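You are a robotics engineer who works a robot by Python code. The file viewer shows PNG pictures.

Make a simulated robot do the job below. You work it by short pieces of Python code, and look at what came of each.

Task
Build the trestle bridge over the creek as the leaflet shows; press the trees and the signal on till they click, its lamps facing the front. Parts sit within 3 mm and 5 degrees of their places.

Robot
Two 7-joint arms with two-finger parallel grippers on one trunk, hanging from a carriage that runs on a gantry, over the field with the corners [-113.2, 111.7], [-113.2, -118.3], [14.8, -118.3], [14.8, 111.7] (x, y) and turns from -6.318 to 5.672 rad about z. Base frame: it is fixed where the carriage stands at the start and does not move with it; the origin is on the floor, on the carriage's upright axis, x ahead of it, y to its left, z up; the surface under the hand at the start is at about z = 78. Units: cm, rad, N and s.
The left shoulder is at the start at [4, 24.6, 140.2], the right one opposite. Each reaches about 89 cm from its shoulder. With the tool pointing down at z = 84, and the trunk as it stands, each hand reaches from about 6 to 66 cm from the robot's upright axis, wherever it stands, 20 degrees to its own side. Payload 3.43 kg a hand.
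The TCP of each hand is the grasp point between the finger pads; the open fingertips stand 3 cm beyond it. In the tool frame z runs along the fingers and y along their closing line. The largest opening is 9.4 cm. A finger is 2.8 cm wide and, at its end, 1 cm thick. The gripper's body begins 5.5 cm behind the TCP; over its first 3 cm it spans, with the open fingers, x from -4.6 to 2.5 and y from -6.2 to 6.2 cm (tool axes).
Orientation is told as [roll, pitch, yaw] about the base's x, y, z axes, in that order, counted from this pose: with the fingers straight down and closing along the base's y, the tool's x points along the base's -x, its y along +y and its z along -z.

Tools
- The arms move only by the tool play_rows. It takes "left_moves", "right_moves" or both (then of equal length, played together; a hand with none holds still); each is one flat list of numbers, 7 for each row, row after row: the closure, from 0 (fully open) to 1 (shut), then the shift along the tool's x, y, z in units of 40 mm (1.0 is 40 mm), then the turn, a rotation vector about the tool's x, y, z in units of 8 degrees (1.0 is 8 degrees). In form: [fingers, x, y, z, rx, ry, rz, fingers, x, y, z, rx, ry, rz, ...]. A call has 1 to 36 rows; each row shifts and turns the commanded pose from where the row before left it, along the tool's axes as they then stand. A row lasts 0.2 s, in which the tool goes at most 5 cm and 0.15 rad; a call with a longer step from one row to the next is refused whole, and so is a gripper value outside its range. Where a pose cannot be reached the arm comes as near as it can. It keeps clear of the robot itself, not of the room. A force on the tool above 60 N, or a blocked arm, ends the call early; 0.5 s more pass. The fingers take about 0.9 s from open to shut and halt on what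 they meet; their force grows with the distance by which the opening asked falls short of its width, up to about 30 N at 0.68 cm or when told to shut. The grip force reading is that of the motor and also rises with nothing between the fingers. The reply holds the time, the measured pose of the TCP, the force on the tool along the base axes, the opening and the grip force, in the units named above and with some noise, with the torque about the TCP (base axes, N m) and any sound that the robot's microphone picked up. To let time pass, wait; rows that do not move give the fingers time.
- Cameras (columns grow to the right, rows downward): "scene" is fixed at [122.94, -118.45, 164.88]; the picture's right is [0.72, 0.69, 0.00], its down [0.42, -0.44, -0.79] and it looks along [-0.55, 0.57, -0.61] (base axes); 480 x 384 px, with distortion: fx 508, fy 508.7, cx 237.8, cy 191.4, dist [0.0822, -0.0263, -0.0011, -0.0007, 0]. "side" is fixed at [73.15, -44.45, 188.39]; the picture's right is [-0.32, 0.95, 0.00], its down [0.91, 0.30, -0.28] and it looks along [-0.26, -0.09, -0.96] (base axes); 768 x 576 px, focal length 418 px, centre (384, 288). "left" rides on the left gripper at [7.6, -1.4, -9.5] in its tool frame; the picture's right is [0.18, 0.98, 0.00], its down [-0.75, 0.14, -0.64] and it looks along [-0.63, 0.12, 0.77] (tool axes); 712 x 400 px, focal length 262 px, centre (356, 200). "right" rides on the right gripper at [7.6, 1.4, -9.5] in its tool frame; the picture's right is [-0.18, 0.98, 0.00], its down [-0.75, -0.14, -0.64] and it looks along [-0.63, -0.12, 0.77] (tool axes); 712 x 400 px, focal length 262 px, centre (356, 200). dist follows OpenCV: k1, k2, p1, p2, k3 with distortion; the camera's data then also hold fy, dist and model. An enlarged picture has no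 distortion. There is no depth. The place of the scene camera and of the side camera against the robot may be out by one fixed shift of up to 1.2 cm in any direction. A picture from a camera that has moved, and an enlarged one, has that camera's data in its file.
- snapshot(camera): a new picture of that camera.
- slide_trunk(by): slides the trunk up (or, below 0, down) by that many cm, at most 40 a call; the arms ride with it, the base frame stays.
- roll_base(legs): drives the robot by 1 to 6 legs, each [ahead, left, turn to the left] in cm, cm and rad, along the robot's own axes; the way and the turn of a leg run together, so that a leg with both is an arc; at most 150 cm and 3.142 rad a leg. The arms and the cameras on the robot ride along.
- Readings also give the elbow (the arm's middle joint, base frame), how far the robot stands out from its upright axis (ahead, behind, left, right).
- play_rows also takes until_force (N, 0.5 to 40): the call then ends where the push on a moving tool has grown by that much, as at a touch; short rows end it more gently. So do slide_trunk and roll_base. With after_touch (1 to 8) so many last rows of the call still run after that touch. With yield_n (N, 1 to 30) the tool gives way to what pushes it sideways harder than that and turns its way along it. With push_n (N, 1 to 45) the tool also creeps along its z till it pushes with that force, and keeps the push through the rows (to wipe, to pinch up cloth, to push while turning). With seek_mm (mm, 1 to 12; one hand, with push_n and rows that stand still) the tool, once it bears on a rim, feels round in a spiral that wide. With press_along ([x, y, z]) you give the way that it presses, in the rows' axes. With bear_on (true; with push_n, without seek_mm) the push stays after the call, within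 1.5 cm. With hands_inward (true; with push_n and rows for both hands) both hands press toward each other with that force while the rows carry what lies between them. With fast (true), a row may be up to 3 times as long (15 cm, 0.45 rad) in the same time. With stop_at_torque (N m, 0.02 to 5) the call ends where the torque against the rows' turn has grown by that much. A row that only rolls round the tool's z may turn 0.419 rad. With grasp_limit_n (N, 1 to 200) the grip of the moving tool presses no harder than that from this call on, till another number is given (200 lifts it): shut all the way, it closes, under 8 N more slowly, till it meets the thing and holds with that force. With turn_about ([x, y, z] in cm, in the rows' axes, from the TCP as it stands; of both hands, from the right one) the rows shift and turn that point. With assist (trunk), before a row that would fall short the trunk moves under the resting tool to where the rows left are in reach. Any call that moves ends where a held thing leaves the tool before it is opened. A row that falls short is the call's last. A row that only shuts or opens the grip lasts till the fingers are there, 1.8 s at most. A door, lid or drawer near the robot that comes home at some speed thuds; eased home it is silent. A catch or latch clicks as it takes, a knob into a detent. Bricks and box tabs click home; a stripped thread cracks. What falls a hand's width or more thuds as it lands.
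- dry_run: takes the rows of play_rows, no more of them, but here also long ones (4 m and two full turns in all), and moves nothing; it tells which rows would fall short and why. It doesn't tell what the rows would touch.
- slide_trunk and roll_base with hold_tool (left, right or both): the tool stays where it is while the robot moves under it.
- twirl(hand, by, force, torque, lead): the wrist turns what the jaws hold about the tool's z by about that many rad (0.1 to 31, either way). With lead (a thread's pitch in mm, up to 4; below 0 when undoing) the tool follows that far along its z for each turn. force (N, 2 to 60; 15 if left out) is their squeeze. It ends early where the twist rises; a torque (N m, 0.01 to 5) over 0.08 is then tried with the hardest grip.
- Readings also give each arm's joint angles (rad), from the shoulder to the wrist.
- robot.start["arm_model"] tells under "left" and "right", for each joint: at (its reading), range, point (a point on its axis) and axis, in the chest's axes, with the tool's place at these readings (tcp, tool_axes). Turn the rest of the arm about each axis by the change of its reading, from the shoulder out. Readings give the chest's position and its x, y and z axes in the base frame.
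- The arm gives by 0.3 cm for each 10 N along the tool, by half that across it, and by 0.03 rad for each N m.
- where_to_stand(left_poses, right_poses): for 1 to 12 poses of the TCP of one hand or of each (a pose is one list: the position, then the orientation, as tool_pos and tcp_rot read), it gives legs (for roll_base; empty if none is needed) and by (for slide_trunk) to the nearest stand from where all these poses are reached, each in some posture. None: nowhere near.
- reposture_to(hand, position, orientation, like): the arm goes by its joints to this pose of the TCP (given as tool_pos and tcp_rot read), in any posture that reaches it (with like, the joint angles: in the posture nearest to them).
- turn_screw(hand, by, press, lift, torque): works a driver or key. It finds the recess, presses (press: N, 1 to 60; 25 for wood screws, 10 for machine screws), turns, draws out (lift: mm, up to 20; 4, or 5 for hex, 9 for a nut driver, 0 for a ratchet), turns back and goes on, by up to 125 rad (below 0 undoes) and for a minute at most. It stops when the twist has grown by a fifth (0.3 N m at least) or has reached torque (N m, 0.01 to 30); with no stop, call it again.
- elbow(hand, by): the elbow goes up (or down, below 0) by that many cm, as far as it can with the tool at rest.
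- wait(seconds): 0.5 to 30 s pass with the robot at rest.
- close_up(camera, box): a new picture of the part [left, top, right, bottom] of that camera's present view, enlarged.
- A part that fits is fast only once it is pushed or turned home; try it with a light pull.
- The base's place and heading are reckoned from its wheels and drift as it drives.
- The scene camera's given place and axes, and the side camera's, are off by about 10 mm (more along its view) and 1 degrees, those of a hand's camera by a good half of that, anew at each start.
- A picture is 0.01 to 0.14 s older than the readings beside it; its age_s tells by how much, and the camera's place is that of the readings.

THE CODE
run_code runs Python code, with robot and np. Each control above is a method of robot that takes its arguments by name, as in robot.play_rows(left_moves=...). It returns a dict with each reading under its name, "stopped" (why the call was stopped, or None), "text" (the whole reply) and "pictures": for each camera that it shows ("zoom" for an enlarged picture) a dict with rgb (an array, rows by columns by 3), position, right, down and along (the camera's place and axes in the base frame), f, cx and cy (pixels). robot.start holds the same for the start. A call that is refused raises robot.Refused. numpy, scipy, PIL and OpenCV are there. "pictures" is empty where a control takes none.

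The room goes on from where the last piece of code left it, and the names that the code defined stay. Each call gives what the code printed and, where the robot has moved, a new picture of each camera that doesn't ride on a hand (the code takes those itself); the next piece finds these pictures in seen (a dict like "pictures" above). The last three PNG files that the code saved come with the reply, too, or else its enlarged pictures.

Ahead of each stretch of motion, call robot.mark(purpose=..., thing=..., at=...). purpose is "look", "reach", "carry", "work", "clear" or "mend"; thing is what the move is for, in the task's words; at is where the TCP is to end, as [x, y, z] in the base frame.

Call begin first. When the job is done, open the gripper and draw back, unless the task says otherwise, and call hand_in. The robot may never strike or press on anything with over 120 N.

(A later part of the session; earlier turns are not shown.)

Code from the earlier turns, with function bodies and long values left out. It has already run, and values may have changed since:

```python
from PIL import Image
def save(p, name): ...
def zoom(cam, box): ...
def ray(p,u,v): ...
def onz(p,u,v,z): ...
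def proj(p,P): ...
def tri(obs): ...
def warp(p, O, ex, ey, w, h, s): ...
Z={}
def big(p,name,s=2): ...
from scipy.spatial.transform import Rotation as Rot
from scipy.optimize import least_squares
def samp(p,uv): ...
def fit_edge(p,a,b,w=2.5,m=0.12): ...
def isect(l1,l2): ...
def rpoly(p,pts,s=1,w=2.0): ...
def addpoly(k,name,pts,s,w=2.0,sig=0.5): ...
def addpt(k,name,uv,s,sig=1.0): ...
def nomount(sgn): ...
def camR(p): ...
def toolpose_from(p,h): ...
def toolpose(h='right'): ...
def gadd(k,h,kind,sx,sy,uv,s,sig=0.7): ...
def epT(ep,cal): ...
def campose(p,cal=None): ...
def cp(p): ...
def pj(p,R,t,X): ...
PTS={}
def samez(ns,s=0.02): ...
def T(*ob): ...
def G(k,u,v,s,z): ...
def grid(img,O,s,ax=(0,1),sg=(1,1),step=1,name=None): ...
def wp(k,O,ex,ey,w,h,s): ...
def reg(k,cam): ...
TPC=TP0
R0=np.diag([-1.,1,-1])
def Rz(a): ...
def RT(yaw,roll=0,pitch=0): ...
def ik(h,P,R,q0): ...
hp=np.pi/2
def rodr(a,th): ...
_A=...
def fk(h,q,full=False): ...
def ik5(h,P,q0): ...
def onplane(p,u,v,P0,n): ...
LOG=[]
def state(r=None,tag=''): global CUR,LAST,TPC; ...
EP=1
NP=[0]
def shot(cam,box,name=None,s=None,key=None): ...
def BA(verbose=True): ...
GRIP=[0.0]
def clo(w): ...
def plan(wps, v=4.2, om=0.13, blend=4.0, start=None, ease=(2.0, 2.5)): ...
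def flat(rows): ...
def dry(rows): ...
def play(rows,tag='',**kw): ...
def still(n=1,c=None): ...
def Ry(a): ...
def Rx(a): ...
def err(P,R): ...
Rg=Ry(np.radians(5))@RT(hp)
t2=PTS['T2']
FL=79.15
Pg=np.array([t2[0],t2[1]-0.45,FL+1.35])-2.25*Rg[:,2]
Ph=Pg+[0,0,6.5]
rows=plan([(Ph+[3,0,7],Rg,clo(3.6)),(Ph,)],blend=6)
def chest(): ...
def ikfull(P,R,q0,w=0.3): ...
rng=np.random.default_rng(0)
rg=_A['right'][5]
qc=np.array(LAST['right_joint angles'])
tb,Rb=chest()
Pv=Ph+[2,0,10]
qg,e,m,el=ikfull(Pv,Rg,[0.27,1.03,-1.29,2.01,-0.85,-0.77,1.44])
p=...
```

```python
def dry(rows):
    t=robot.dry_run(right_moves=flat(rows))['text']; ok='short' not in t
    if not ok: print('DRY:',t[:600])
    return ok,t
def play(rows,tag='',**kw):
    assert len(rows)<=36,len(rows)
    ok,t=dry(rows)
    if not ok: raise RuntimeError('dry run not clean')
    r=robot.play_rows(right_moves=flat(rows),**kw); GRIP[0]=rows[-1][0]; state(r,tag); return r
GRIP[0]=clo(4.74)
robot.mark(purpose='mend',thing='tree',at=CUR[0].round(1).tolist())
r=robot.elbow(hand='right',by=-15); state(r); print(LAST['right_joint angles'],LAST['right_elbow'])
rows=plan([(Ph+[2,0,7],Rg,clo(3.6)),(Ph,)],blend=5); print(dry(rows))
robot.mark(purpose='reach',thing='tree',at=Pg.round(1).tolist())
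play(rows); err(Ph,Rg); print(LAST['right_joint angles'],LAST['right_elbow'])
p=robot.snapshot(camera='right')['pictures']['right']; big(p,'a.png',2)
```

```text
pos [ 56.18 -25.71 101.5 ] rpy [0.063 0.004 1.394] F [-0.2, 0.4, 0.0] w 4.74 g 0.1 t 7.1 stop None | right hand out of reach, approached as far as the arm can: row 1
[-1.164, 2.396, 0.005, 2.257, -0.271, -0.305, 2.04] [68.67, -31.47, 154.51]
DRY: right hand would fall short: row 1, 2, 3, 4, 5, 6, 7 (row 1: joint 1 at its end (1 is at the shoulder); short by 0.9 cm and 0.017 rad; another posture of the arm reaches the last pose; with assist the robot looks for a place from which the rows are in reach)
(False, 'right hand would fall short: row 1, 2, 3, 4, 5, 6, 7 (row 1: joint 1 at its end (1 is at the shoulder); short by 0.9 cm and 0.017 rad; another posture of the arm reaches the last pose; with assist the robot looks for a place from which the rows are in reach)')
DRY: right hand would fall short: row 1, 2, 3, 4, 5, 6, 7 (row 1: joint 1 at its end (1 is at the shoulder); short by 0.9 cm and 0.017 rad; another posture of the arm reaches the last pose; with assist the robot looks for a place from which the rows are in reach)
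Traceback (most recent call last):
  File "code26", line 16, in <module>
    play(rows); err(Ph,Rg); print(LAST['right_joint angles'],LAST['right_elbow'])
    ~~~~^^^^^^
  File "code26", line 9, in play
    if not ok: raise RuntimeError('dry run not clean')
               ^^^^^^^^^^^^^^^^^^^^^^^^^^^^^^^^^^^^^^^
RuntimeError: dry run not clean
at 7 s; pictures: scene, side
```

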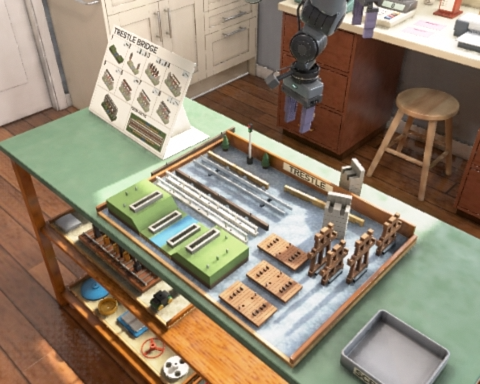

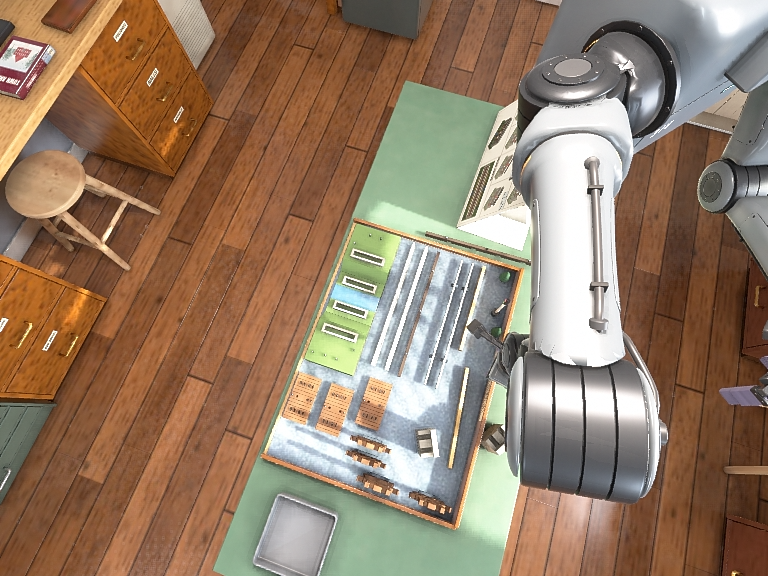

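```python
robot.mark(purpose='reach',thing='tree',at=Pv.round(1).tolist())
eul=lambda R: Rot.from_matrix(R@R0).as_euler('xyz').tolist()
r=robot.reposture_to(hand='right',position=Pv.tolist(),orientation=eul(Rg),like=[float(x) for x in qg]); state(r); err(Pv,Rg); print(LAST['right_joint angles'],LAST['right_elbow'])
rows=plan([(Ph,Rg,clo(3.6))])
robot.mark(purpose='reach',thing='tree',at=Pg.round(1).tolist())
play(rows); err(Ph,Rg); print(LAST['right_joint angles'],LAST['right_elbow'])
p=robot.snapshot(camera='right')['pictures']['right']; big(p,'a.png',2)
```

```text
pos [ 46.61 -24.64  99.02] rpy [ 0.087 -0.002  1.568] F [-0.1, -0.2, -0.6] w 4.74 g 0.0 t 11.5 stop None
  err pos [-0.06   0.124 -0.225] rot mrad [ 1.9 -0.7 -2.8]
[0.733, 1.185, -1.588, 2.304, -1.072, -0.66, 1.812] [66.47, -46.66, 135.5]
 pos [ 44.51 -24.81  89.49] rpy [0.088 0.001 1.577] F [0.2, 0.1, 0.2] w 3.65 g 0.1 t 13.0 stop None | right joints allow a turn about the tool's z of: [1.571, -4.887]
  err pos [-0.163 -0.042  0.249] rot mrad [-1.4  1.2  5.8]
[0.564, 1.042, -1.648, 2.03, -0.766, -0.721, 1.538] [64.15, -45.01, 130.22]
at 13 s; pictures: scene, side, a.png
```

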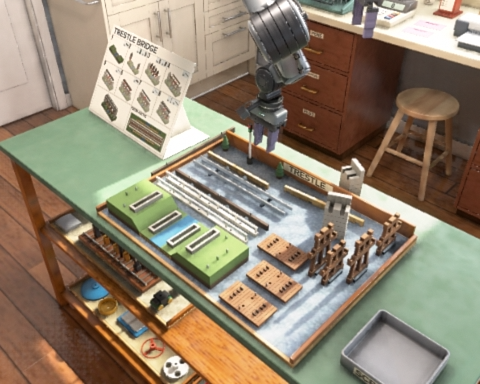

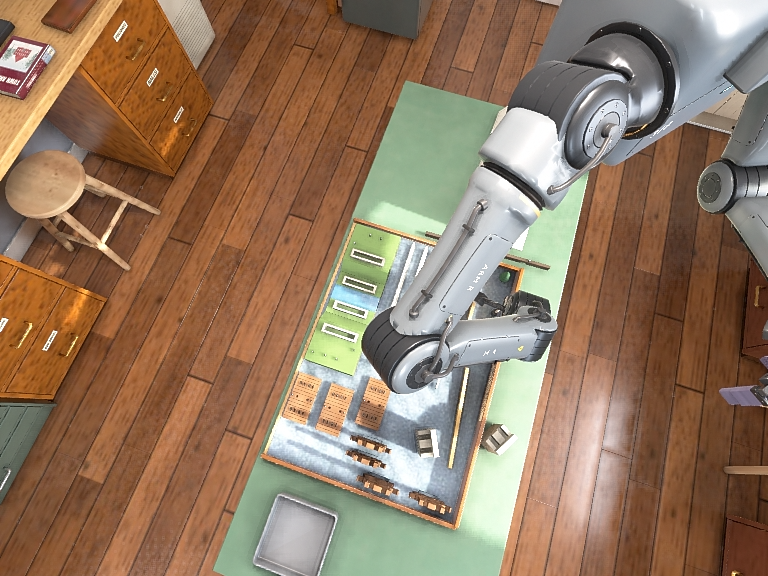

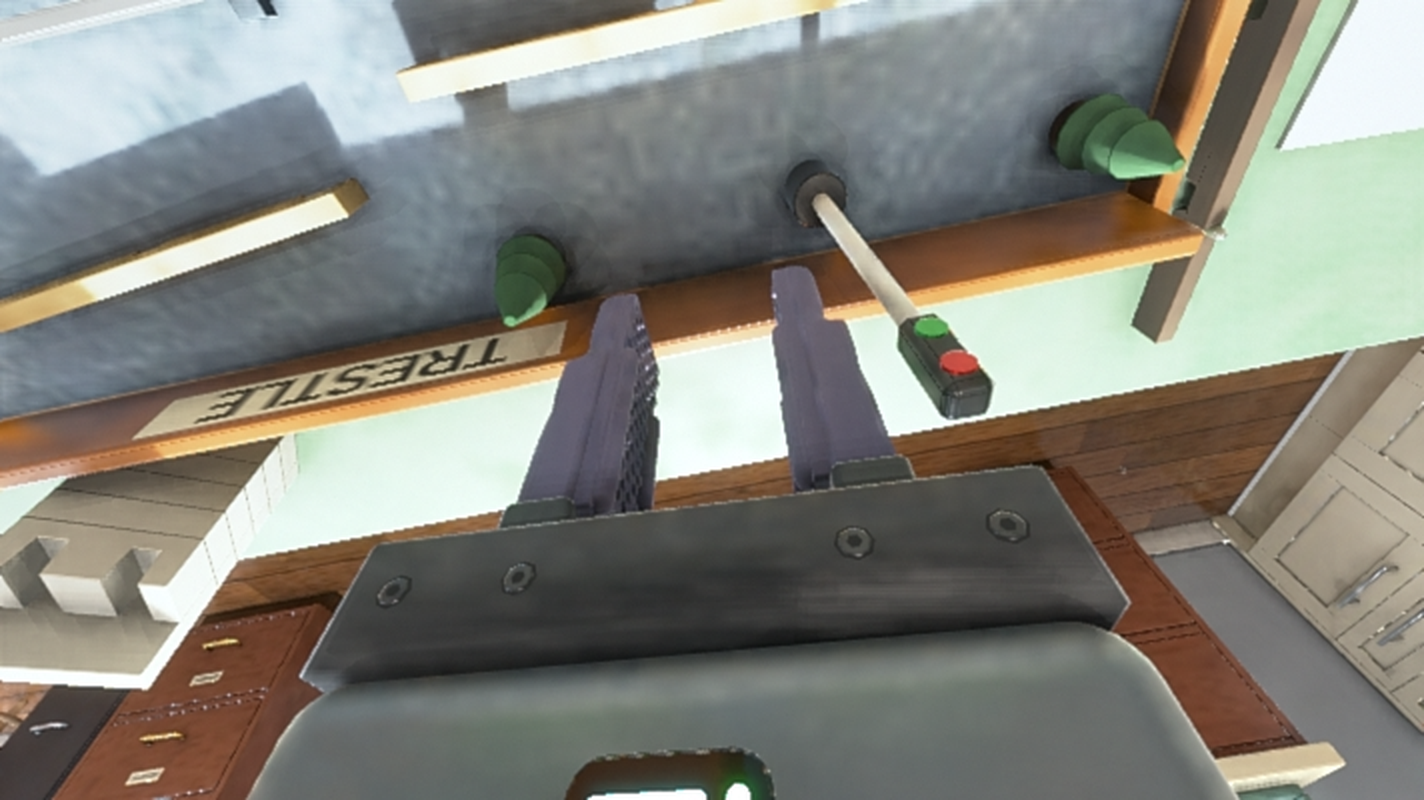

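```python
k1=shot('scene',[215,120,315,200],'a.png'); k2=shot('right',[225,40,625,265],'b.png'); print(k1,k2)
a=robot.start['pictures']['scene']['rgb'].astype(float); b=seen['scene']['rgb'].astype(float)
Image.fromarray(np.clip(np.abs(a-b)*3,0,255).astype(np.uint8)).resize((1440,1152)).save('c.png')
for n in ('T1','T2','SG'): print(n,proj(cp(Z[k1]),PTS[n])*3,proj(cp(Z[k2]),PTS[n])*2)
```

```text
p4 p5
T1 [145.775 224.358] [1302.5    143.324]
T2 [731.684 470.902] [447.258 397.484]
SG [506.822  53.288] [939.626 564.428]
at 13 s; pictures: a.png, b.png, c.png
```

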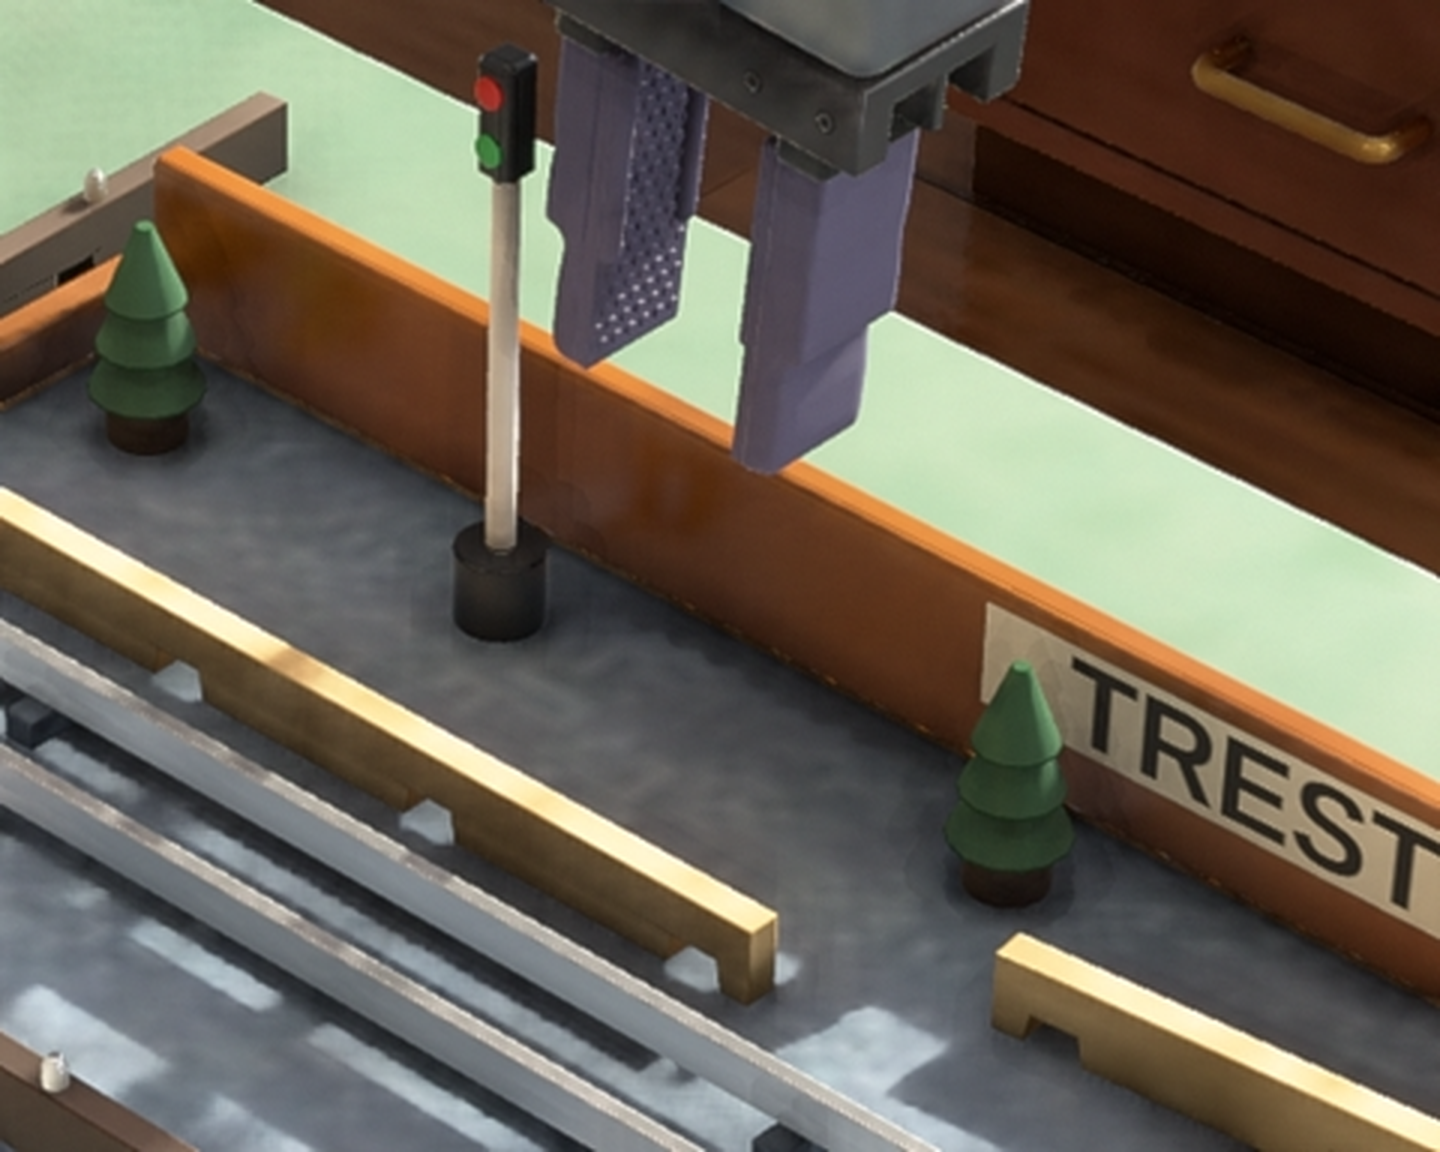

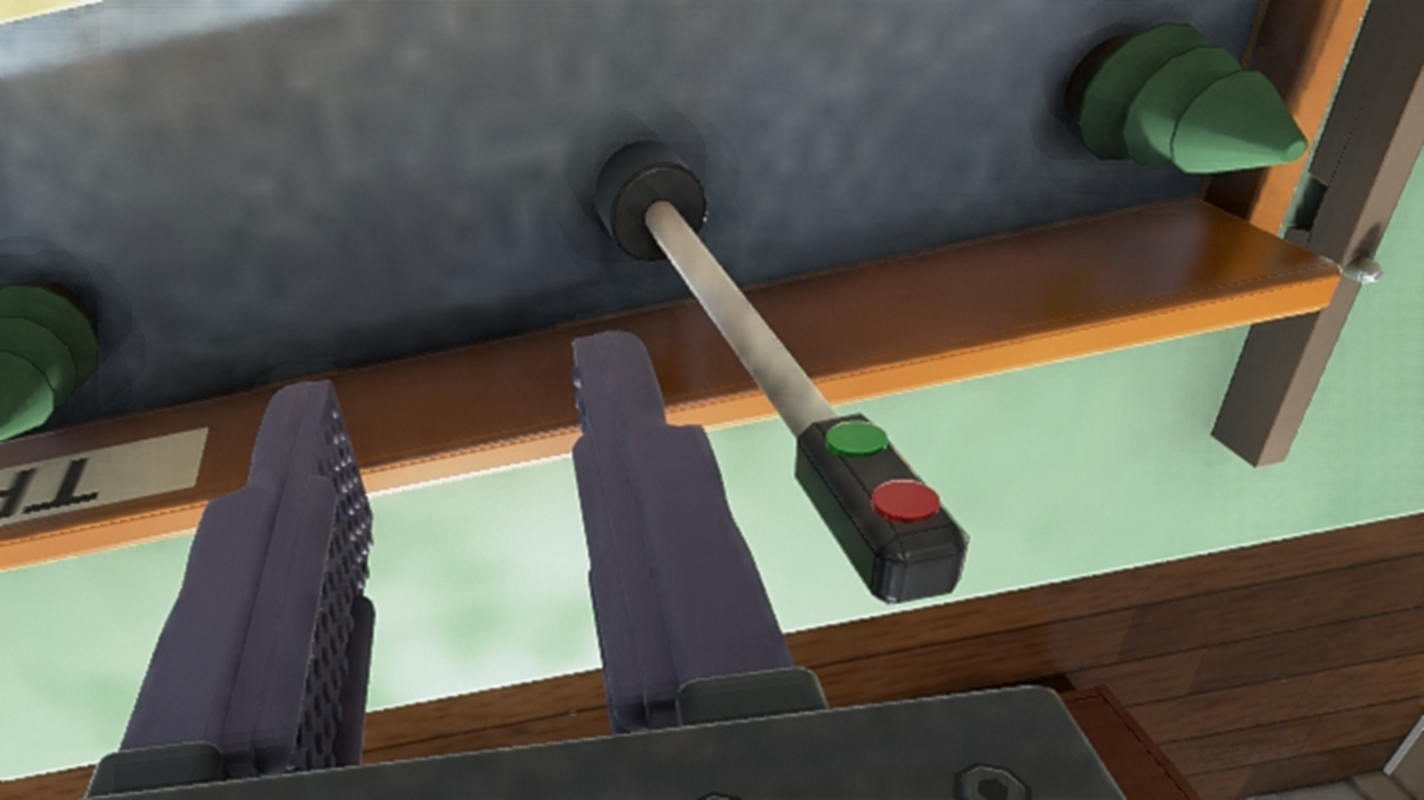

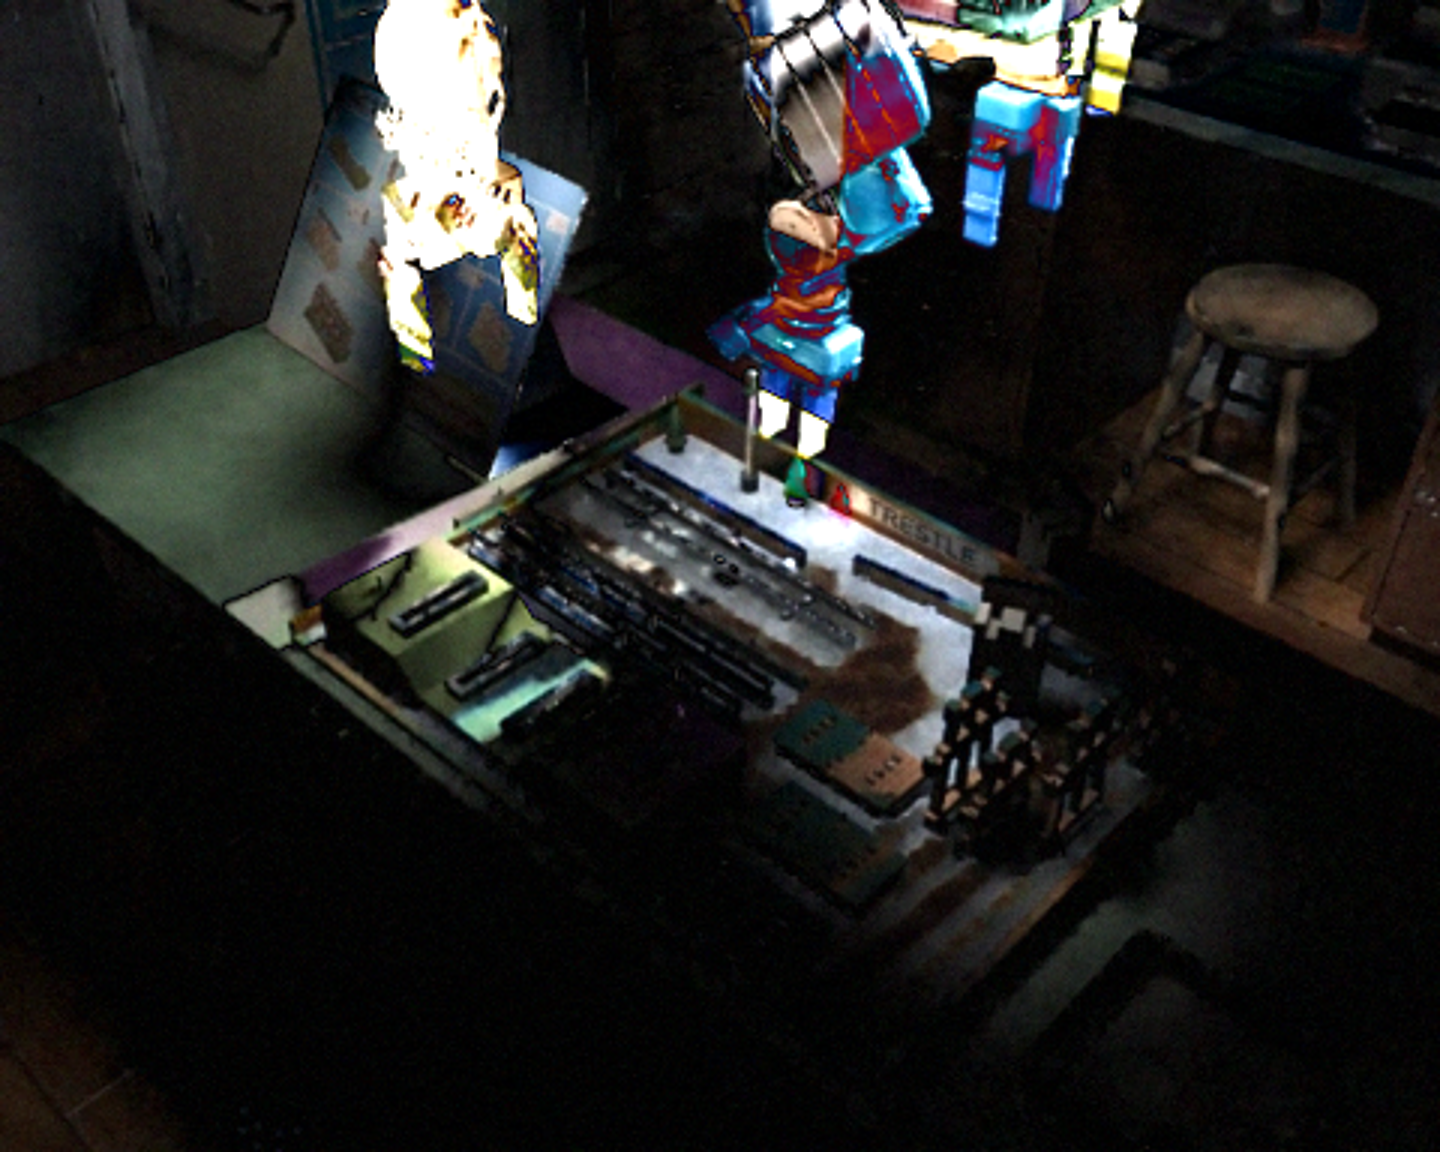

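```python
old=CUR; state(); print(CUR[0]-old[0])
def shot(cam,box,name=None,s=None,key=None):
    global CUR,TPC
    p=zoom(cam,box); NP[0]+=1; k=key or f'p{NP[0]}'; Z[k]=p
    CUR=toolpose_from(p,'right') if cam=='right' else toolpose('right'); TPC={'right':CUR,'left':TPC['left']}
    reg(k,cam)
    if name: big(p,name,s or (3 if cam=='scene' else 2))
    return k
def look(cam,P,size,name=None,s=None):
    # enlarged picture about a 3D point; size = width of the view there in cm
    p=robot.snapshot(camera=cam)['pictures'][cam]; p['cam']=cam; p['ep']=EP; q=cp(p); c=proj(q,P); H,W=p['rgb'].shape[:2]
    w=min(W,max(W/6,size*p['f']/((np.array(P)-q['position'])@q['along']))); h=w*H/W
    l=np.clip(c[0]-w/2,0,W-w); t=np.clip(c[1]-h/2,0,H-h)
    return shot(cam,[l,t,l+w,t+h],name,s)
for k in (k1,k2): Z[k]['tp']=TPC
k3=look('right',[52,-24,82],14,'a.png'); print(k3)
k4=look('scene',[45,-25,95],18,'b.png'); print(k4)
```

```text
pos [ 44.51 -24.78  89.48] rpy [0.089 0.001 1.576]
[-0.002  0.033 -0.007]
p6
p7
at 13 s; pictures: a.png, b.png
```

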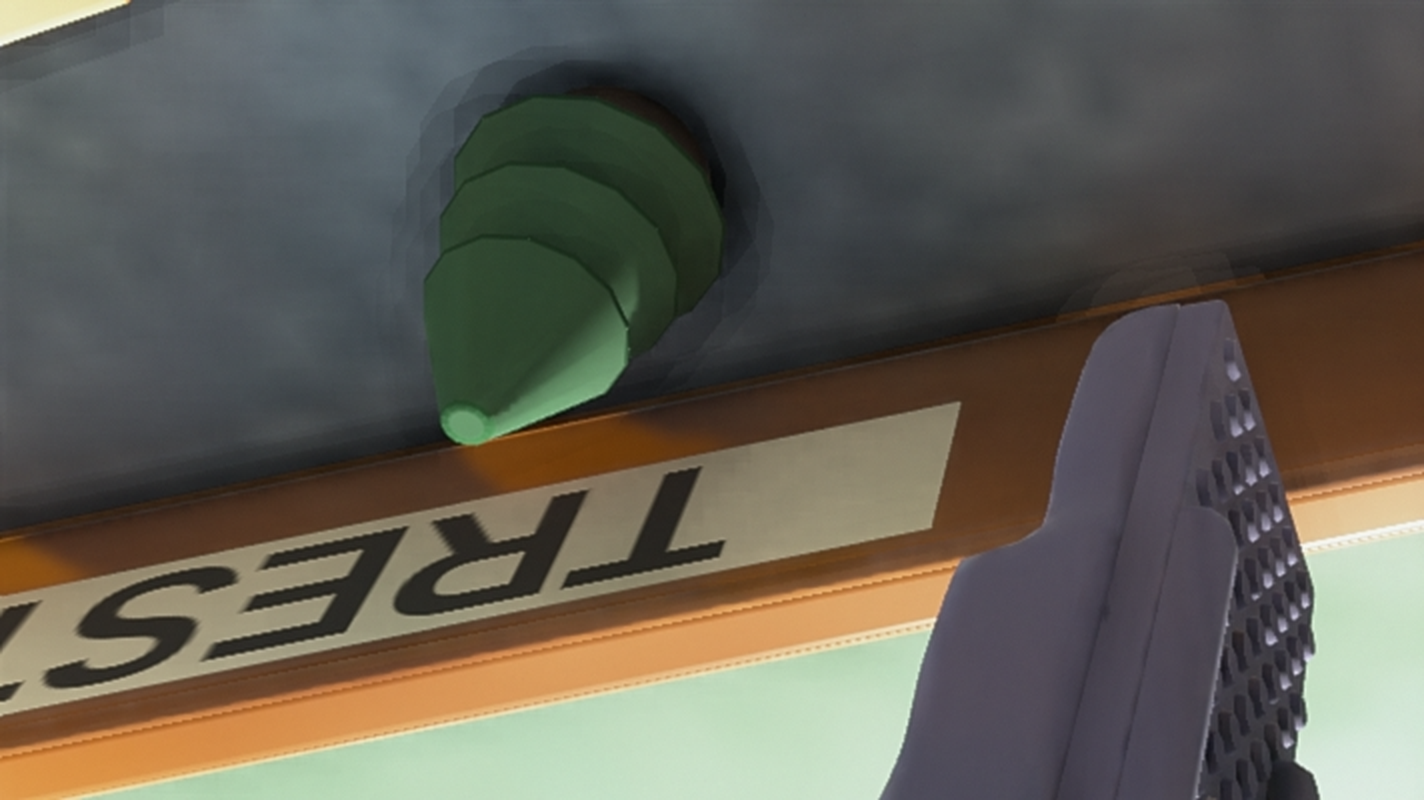

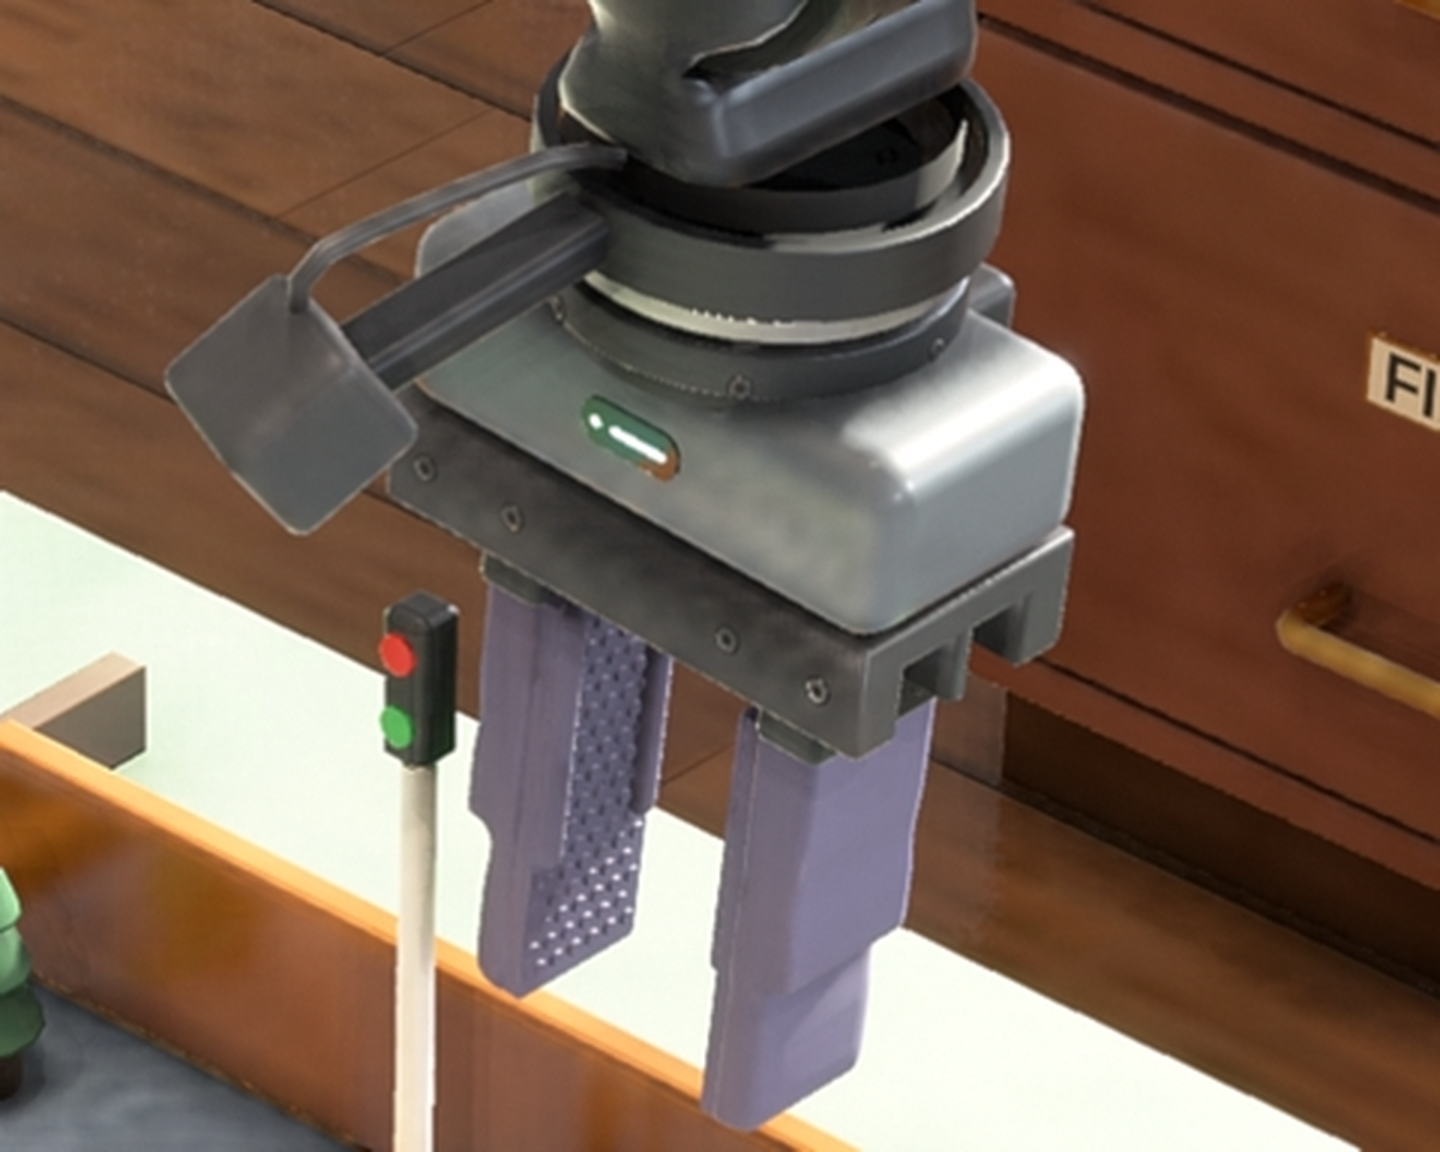

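```python
for kind,sy,uv in [('b',1,(425,467)),('a',1,(512,518)),('a',-1,(726,638)),('b',-1,(817,690))]: gadd(k4,'right',kind,1,sy,uv,3)
addpt(k3,'T2n',(464,425),2,1.5); addpt(k1,'T2n',(1021,665),3,0.7)
addpt(k2,'T1',(1297,150),2,1.5); addpt(k2,'SG',(920,577),2,2.5)
addpt(k2,'red',(906,501),2,1.5); addpt(k2,'grn',(857,438),2,1.5); addpt(k4,'red',(397,654),3,.7); addpt(k4,'grn',(396,725),3,.7); addpt('r3','red',(1122,321),2,1.5); addpt('r3','grn',(1059,304),2,1.5)
addpt(k3,'lab0',(961,402),2,1); addpt(k3,'lab1',(931,528),2,1); addpt('c3','lab0',(49,268),3,.7); addpt('c3','lab1',(55,171),3,.7); addpt('r3','lab0',(697,616),2,1); addpt('r3','lab1',(757,651),2,1)
BA()
for n in ['T1','T2n','SG','red','grn','lab0','lab1','S1i0','S4i2','B3m0','A2w0']: print(n,PTS[n])
print('floor',T(('s6',977,256,2),('c5',446,376,3)))
```

```text
cost 57.45868921296535 545
{'s1': 0.15, 's2': 0.26, 'c2': 0.3, 'r1': 0.13, 'r2': 0.31, 's6': 0.16, 'c5': 0.27, 's5': 0.12, 'c3': 0.25, 's3': 0.86, 'c4': 0.3, 'r3': 1.1, 's4': 0.21, 'c1': 0.28, 'p1': 0.31, 'p6': 0.21, 'p4': 0.11, 'p5': 1.46, 'p7': 0.29}
bad [('r3', 'SG', array([-3.2,  0.7])), ('p5', 'SG', array([ 4. , -0.4]))]
grip [0.3 0.2 0.3 0.2 0.3 0.6 0.4 0.8 0.3 0.2 0.3 0.4 0.3 0.4 0.1 0.8 0.1 0.7 0.8 1.9 0.6 3.6 0.5 2.6 0.3 1.  1.4 0.2 0.4 0.1 0.3 0.8 0.8 0.2 0.4 0.4 0.3]
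side [-0.22  -0.074  1.283  9.722 -3.336  0.397] sd [0.106 0.1   0.086 0.993 0.974 1.301]
scene [ 0.605 -0.232 -0.763 -6.332  0.43   1.575] sd [0.14  0.107 0.118 0.78  1.006 0.978]
right [-0.112  0.103 -0.85  -4.554  8.422 -1.667] sd [0.014 0.029 0.04  1.041 1.125 0.998]
left [ 0.153 -0.31   0.264  7.397 -3.699  1.462] sd [0.028 0.042 0.043 3.827 2.998 2.401]
g [ 2.457  2.164  3.953 -6.476  1.364  4.799  2.931] sd [0.022 0.008 0.01  0.041 0.02  0.022 0.02 ]
ep [-0.1    0.045 -0.004] sd [0.062 0.1   0.002]
stop [  0.    36.94 -54.95 109.42] [-0.004  0.014  0.     0.784  0.402  0.528]
stop [  1.    44.51 -24.78  89.48] [-0.019 -0.02   0.016  0.23  -0.58  -0.405]
stop [  1.    80.25 -29.08 116.44] [ 0.019  0.02   0.019  0.188 -0.27  -0.507]
T1 [ 29.493 -25.763  84.448]
T2n [ 53.027 -25.426  84.347]
SG [ 39.512 -25.522  92.485]
red [ 39.543 -26.113  91.869]
grn [ 39.543 -26.122  90.573]
lab0 [ 50.077 -22.787  80.727]
lab1 [ 50.082 -22.773  83.101]
S1i0 [ 36.395 -65.582  84.644]
S4i2 [ 58.68  -57.737  84.643]
B3m0 [ 87.108 -42.492  91.105]
A2w0 [ 67.8   -16.429  89.286]
floor (array([ 66.74, -55.39,  79.1 ]), 0.5)
at 13 s; pictures: none, as the robot has not moved
```

```python
FL=79.12
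t2=PTS['T2n']; Rg=RT(hp); Pg=np.array([t2[0],t2[1],FL+1.35+2.25])
robot.mark(purpose='reach',thing='tree',at=Pg.round(1).tolist())
rows=plan([(Pg+[0,0,6.8],Rg,clo(3.7)),(Pg,)],v=2.6,blend=2.0); print(len(rows))
play(rows); err(Pg,Rg)
k=look('right',Pg+[0,0,-1.5],10,'a.png'); err(Pg,Rg); k2=look('scene',Pg+[0,0,-1],14,'b.png')
print(proj(cp(Z[k]),t2)*2)
```

```text
8
 pos [ 53.14 -25.55  82.52] rpy [ 0.005 -0.     1.571] F [-0.6, 1.6, 0.3] w 3.65 g 0.0 t 15.3 stop None | right joints allow a turn about the tool's z of: [4.014, -4.712]
  err pos [ 0.117 -0.122 -0.196] rot mrad [ 0.2  5.  -0.2]
  err pos [ 0.117 -0.122 -0.196] rot mrad [ 0.2  5.  -0.2]
[721.01  714.571]
at 15 s; pictures: scene, side, a.png, b.png
```

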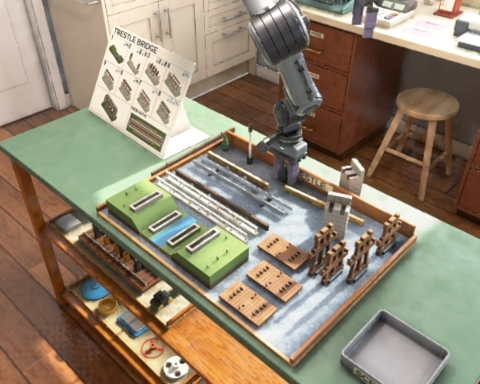

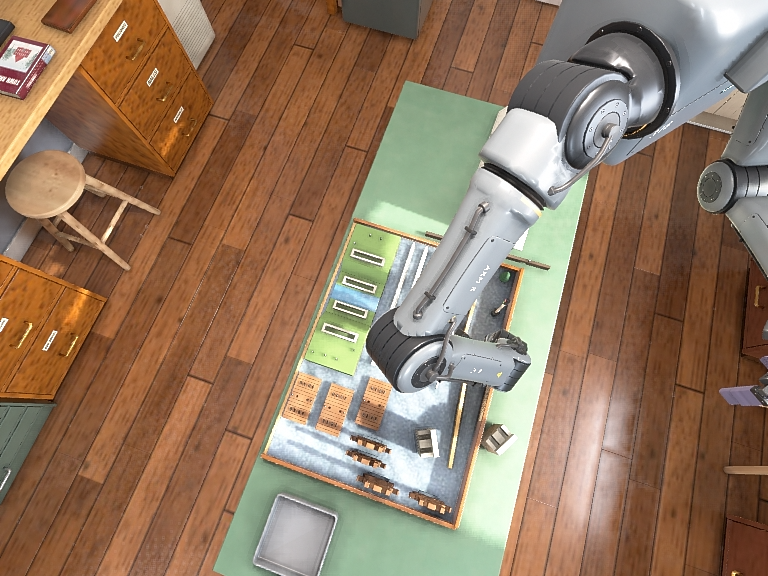

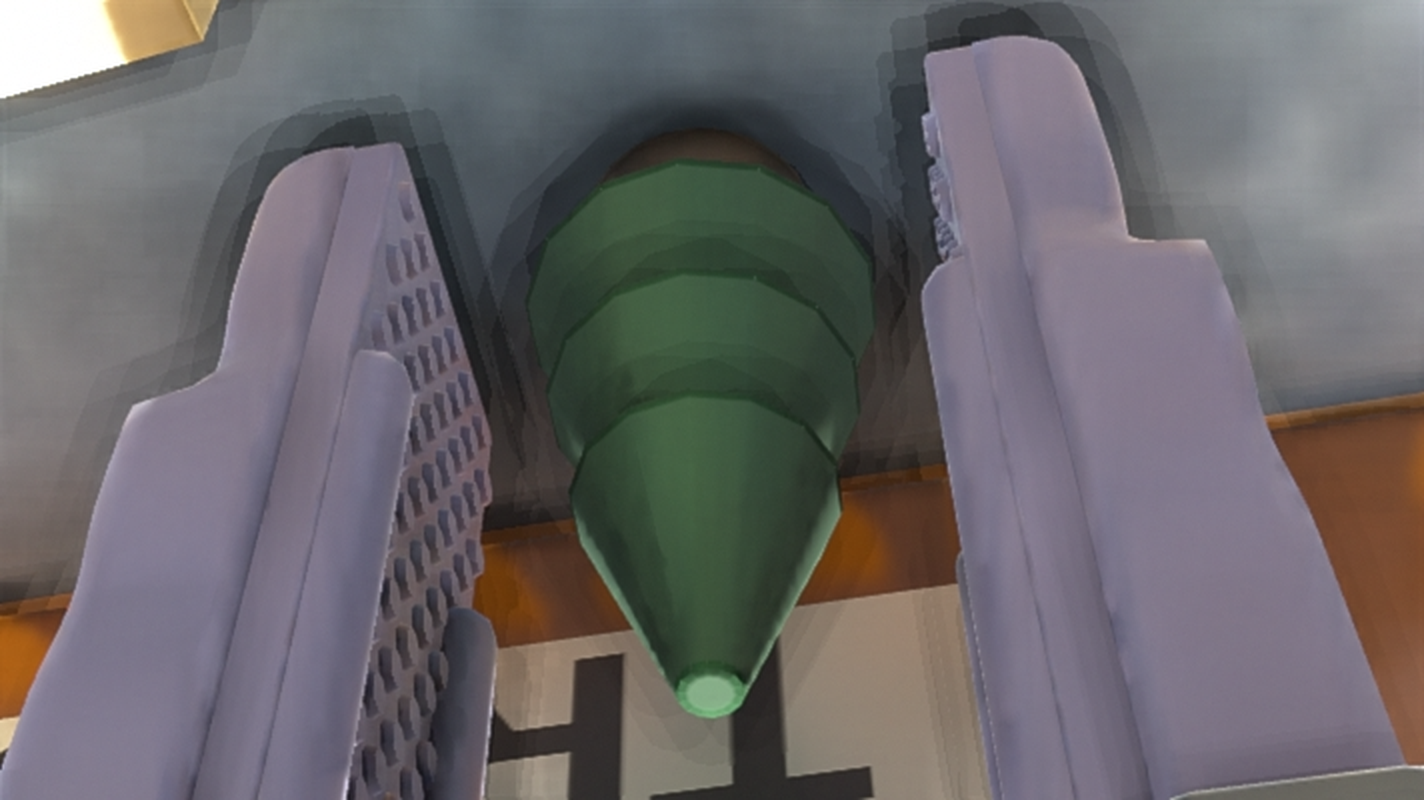

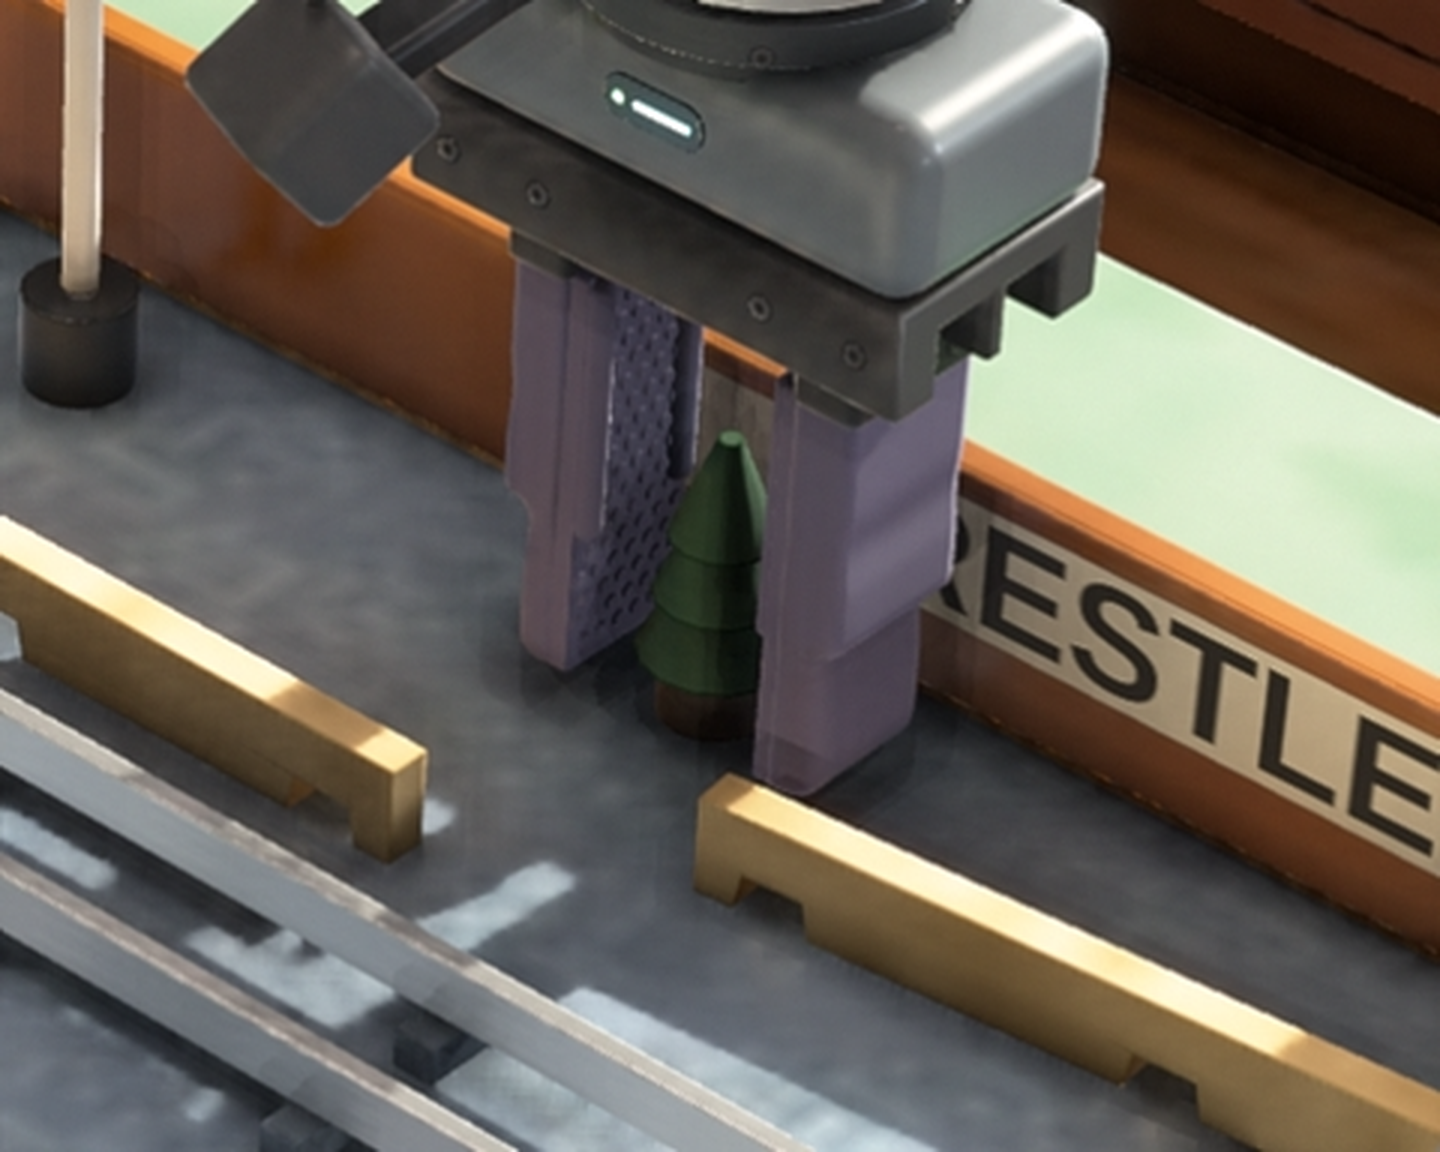

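```python
for kind,sy,uv in [('b',1,(448,148)),('a',1,(538,194)),('a',-1,(759,308)),('b',-1,(853,356))]: gadd(k2,'right',kind,1,sy,uv,3)
addpt(k,'T2n',(711,692),2,1.5); addpt(k2,'T2n',(730,438),3,0.7)
BA(); print(PTS['T2n'], CUR[1].T@(PTS['T2n']-CUR[0]))
print([np.round(np.array(a)-c,2) for a,b,c,d in LOG]); print([np.round(np.array(b)-d,4) for a,b,c,d in LOG])
play(still(1,1.0),'close')
k=look('right',Pg+[0,0,-1.0],10,'a.png'); k2=look('scene',Pg+[0,0,-1],14,'b.png'); state()
```

```text
cost 61.87578090338194 563
{'s1': 0.15, 's2': 0.26, 'c2': 0.3, 'r1': 0.14, 'r2': 0.31, 's6': 0.16, 'c5': 0.27, 's5': 0.12, 'c3': 0.25, 's3': 0.84, 'c4': 0.31, 'r3': 1.06, 's4': 0.21, 'c1': 0.28, 'p1': 0.31, 'p6': 0.33, 'p4': 0.28, 'p5': 1.45, 'p7': 0.25, 'p8': 0.79, 'p9': 0.19}
bad [('r3', 'SG', array([-3.1,  0.6])), ('p5', 'SG', array([ 3.9, -0.4]))]
grip [0.3 0.2 0.3 0.1 0.3 0.5 0.3 0.9 0.3 0.1 0.2 0.3 0.3 0.4 0.1 0.8 0.2 0.7 0.7 2.  0.5 3.6 0.6 2.6 0.5 0.9 1.5 0.2 0.3 0.1 0.3 0.9 0.9 0.2 0.6 0.3 0.2 0.4 0.2
 0.2 0.3]
side [-0.232 -0.08   1.214  9.623 -3.804  0.023] sd [0.106 0.101 0.083 0.987 0.973 1.325]
scene [ 0.632 -0.251 -0.904 -6.888  0.064  1.333] sd [0.143 0.107 0.11  0.757 1.03  0.987]
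right [-0.11   0.111 -0.858 -4.327  8.265 -2.182] sd [0.013 0.029 0.04  1.029 1.108 0.996]
left [ 0.151 -0.301  0.257  7.896 -3.588  1.513] sd [0.028 0.042 0.043 3.823 2.998 2.401]
g [ 2.451  2.166  3.956 -6.482  1.365  4.8    2.931] sd [0.022 0.007 0.009 0.041 0.021 0.022 0.02 ]
ep [-0.07   0.003 -0.004] sd [0.059 0.103 0.002]
stop [  0.    36.94 -54.95 109.42] [-0.009  0.012 -0.005  0.844  0.38   0.769]
stop [  1.    44.51 -24.78  89.48] [-0.013 -0.065 -0.011  0.191 -0.426 -0.54 ]
stop [  1.    53.14 -25.55  82.52] [-0.019  0.032  0.044 -0.093  0.024 -0.153]
stop [  1.    80.25 -29.08 116.44] [ 0.036  0.017  0.017  0.07  -0.545 -0.427]
[ 53.047 -25.474  84.302] [-0.074  0.106 -1.777]
[array([ 0.12, -0.13,  0.1 ]), array([0.14, 0.03, 0.04]), array([ 0.12, -0.11,  0.11]), array([ 0.12, -0.12,  0.12]), array([ 0.05, -0.13,  0.22]), array([ 0.08, -0.11, -0.  ]), array([0.1 , 0.01, 0.17])]
[array([ 0.001,  0.002, -0.001]), array([-0.002, -0.003, -0.001]), array([ 0.003,  0.002, -0.001]), array([ 0.003,  0.002, -0.001]), array([ 0.001, -0.001,  0.   ]), array([-0.001, -0.002, -0.001]), array([ 0.002, -0.001,  0.   ])]
close pos [ 53.21 -25.5   82.39] rpy [-0.001 -0.004  1.569] F [-0.5, 0.1, 0.0] w 2.33 g 29.9 t 16.1 stop None | right joints allow a turn about the tool's z of: [4.014, -4.712]
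 pos [ 53.21 -25.5   82.39] rpy [-0.001 -0.004  1.569]
at 16 s; pictures: scene, side, a.png, b.png
```

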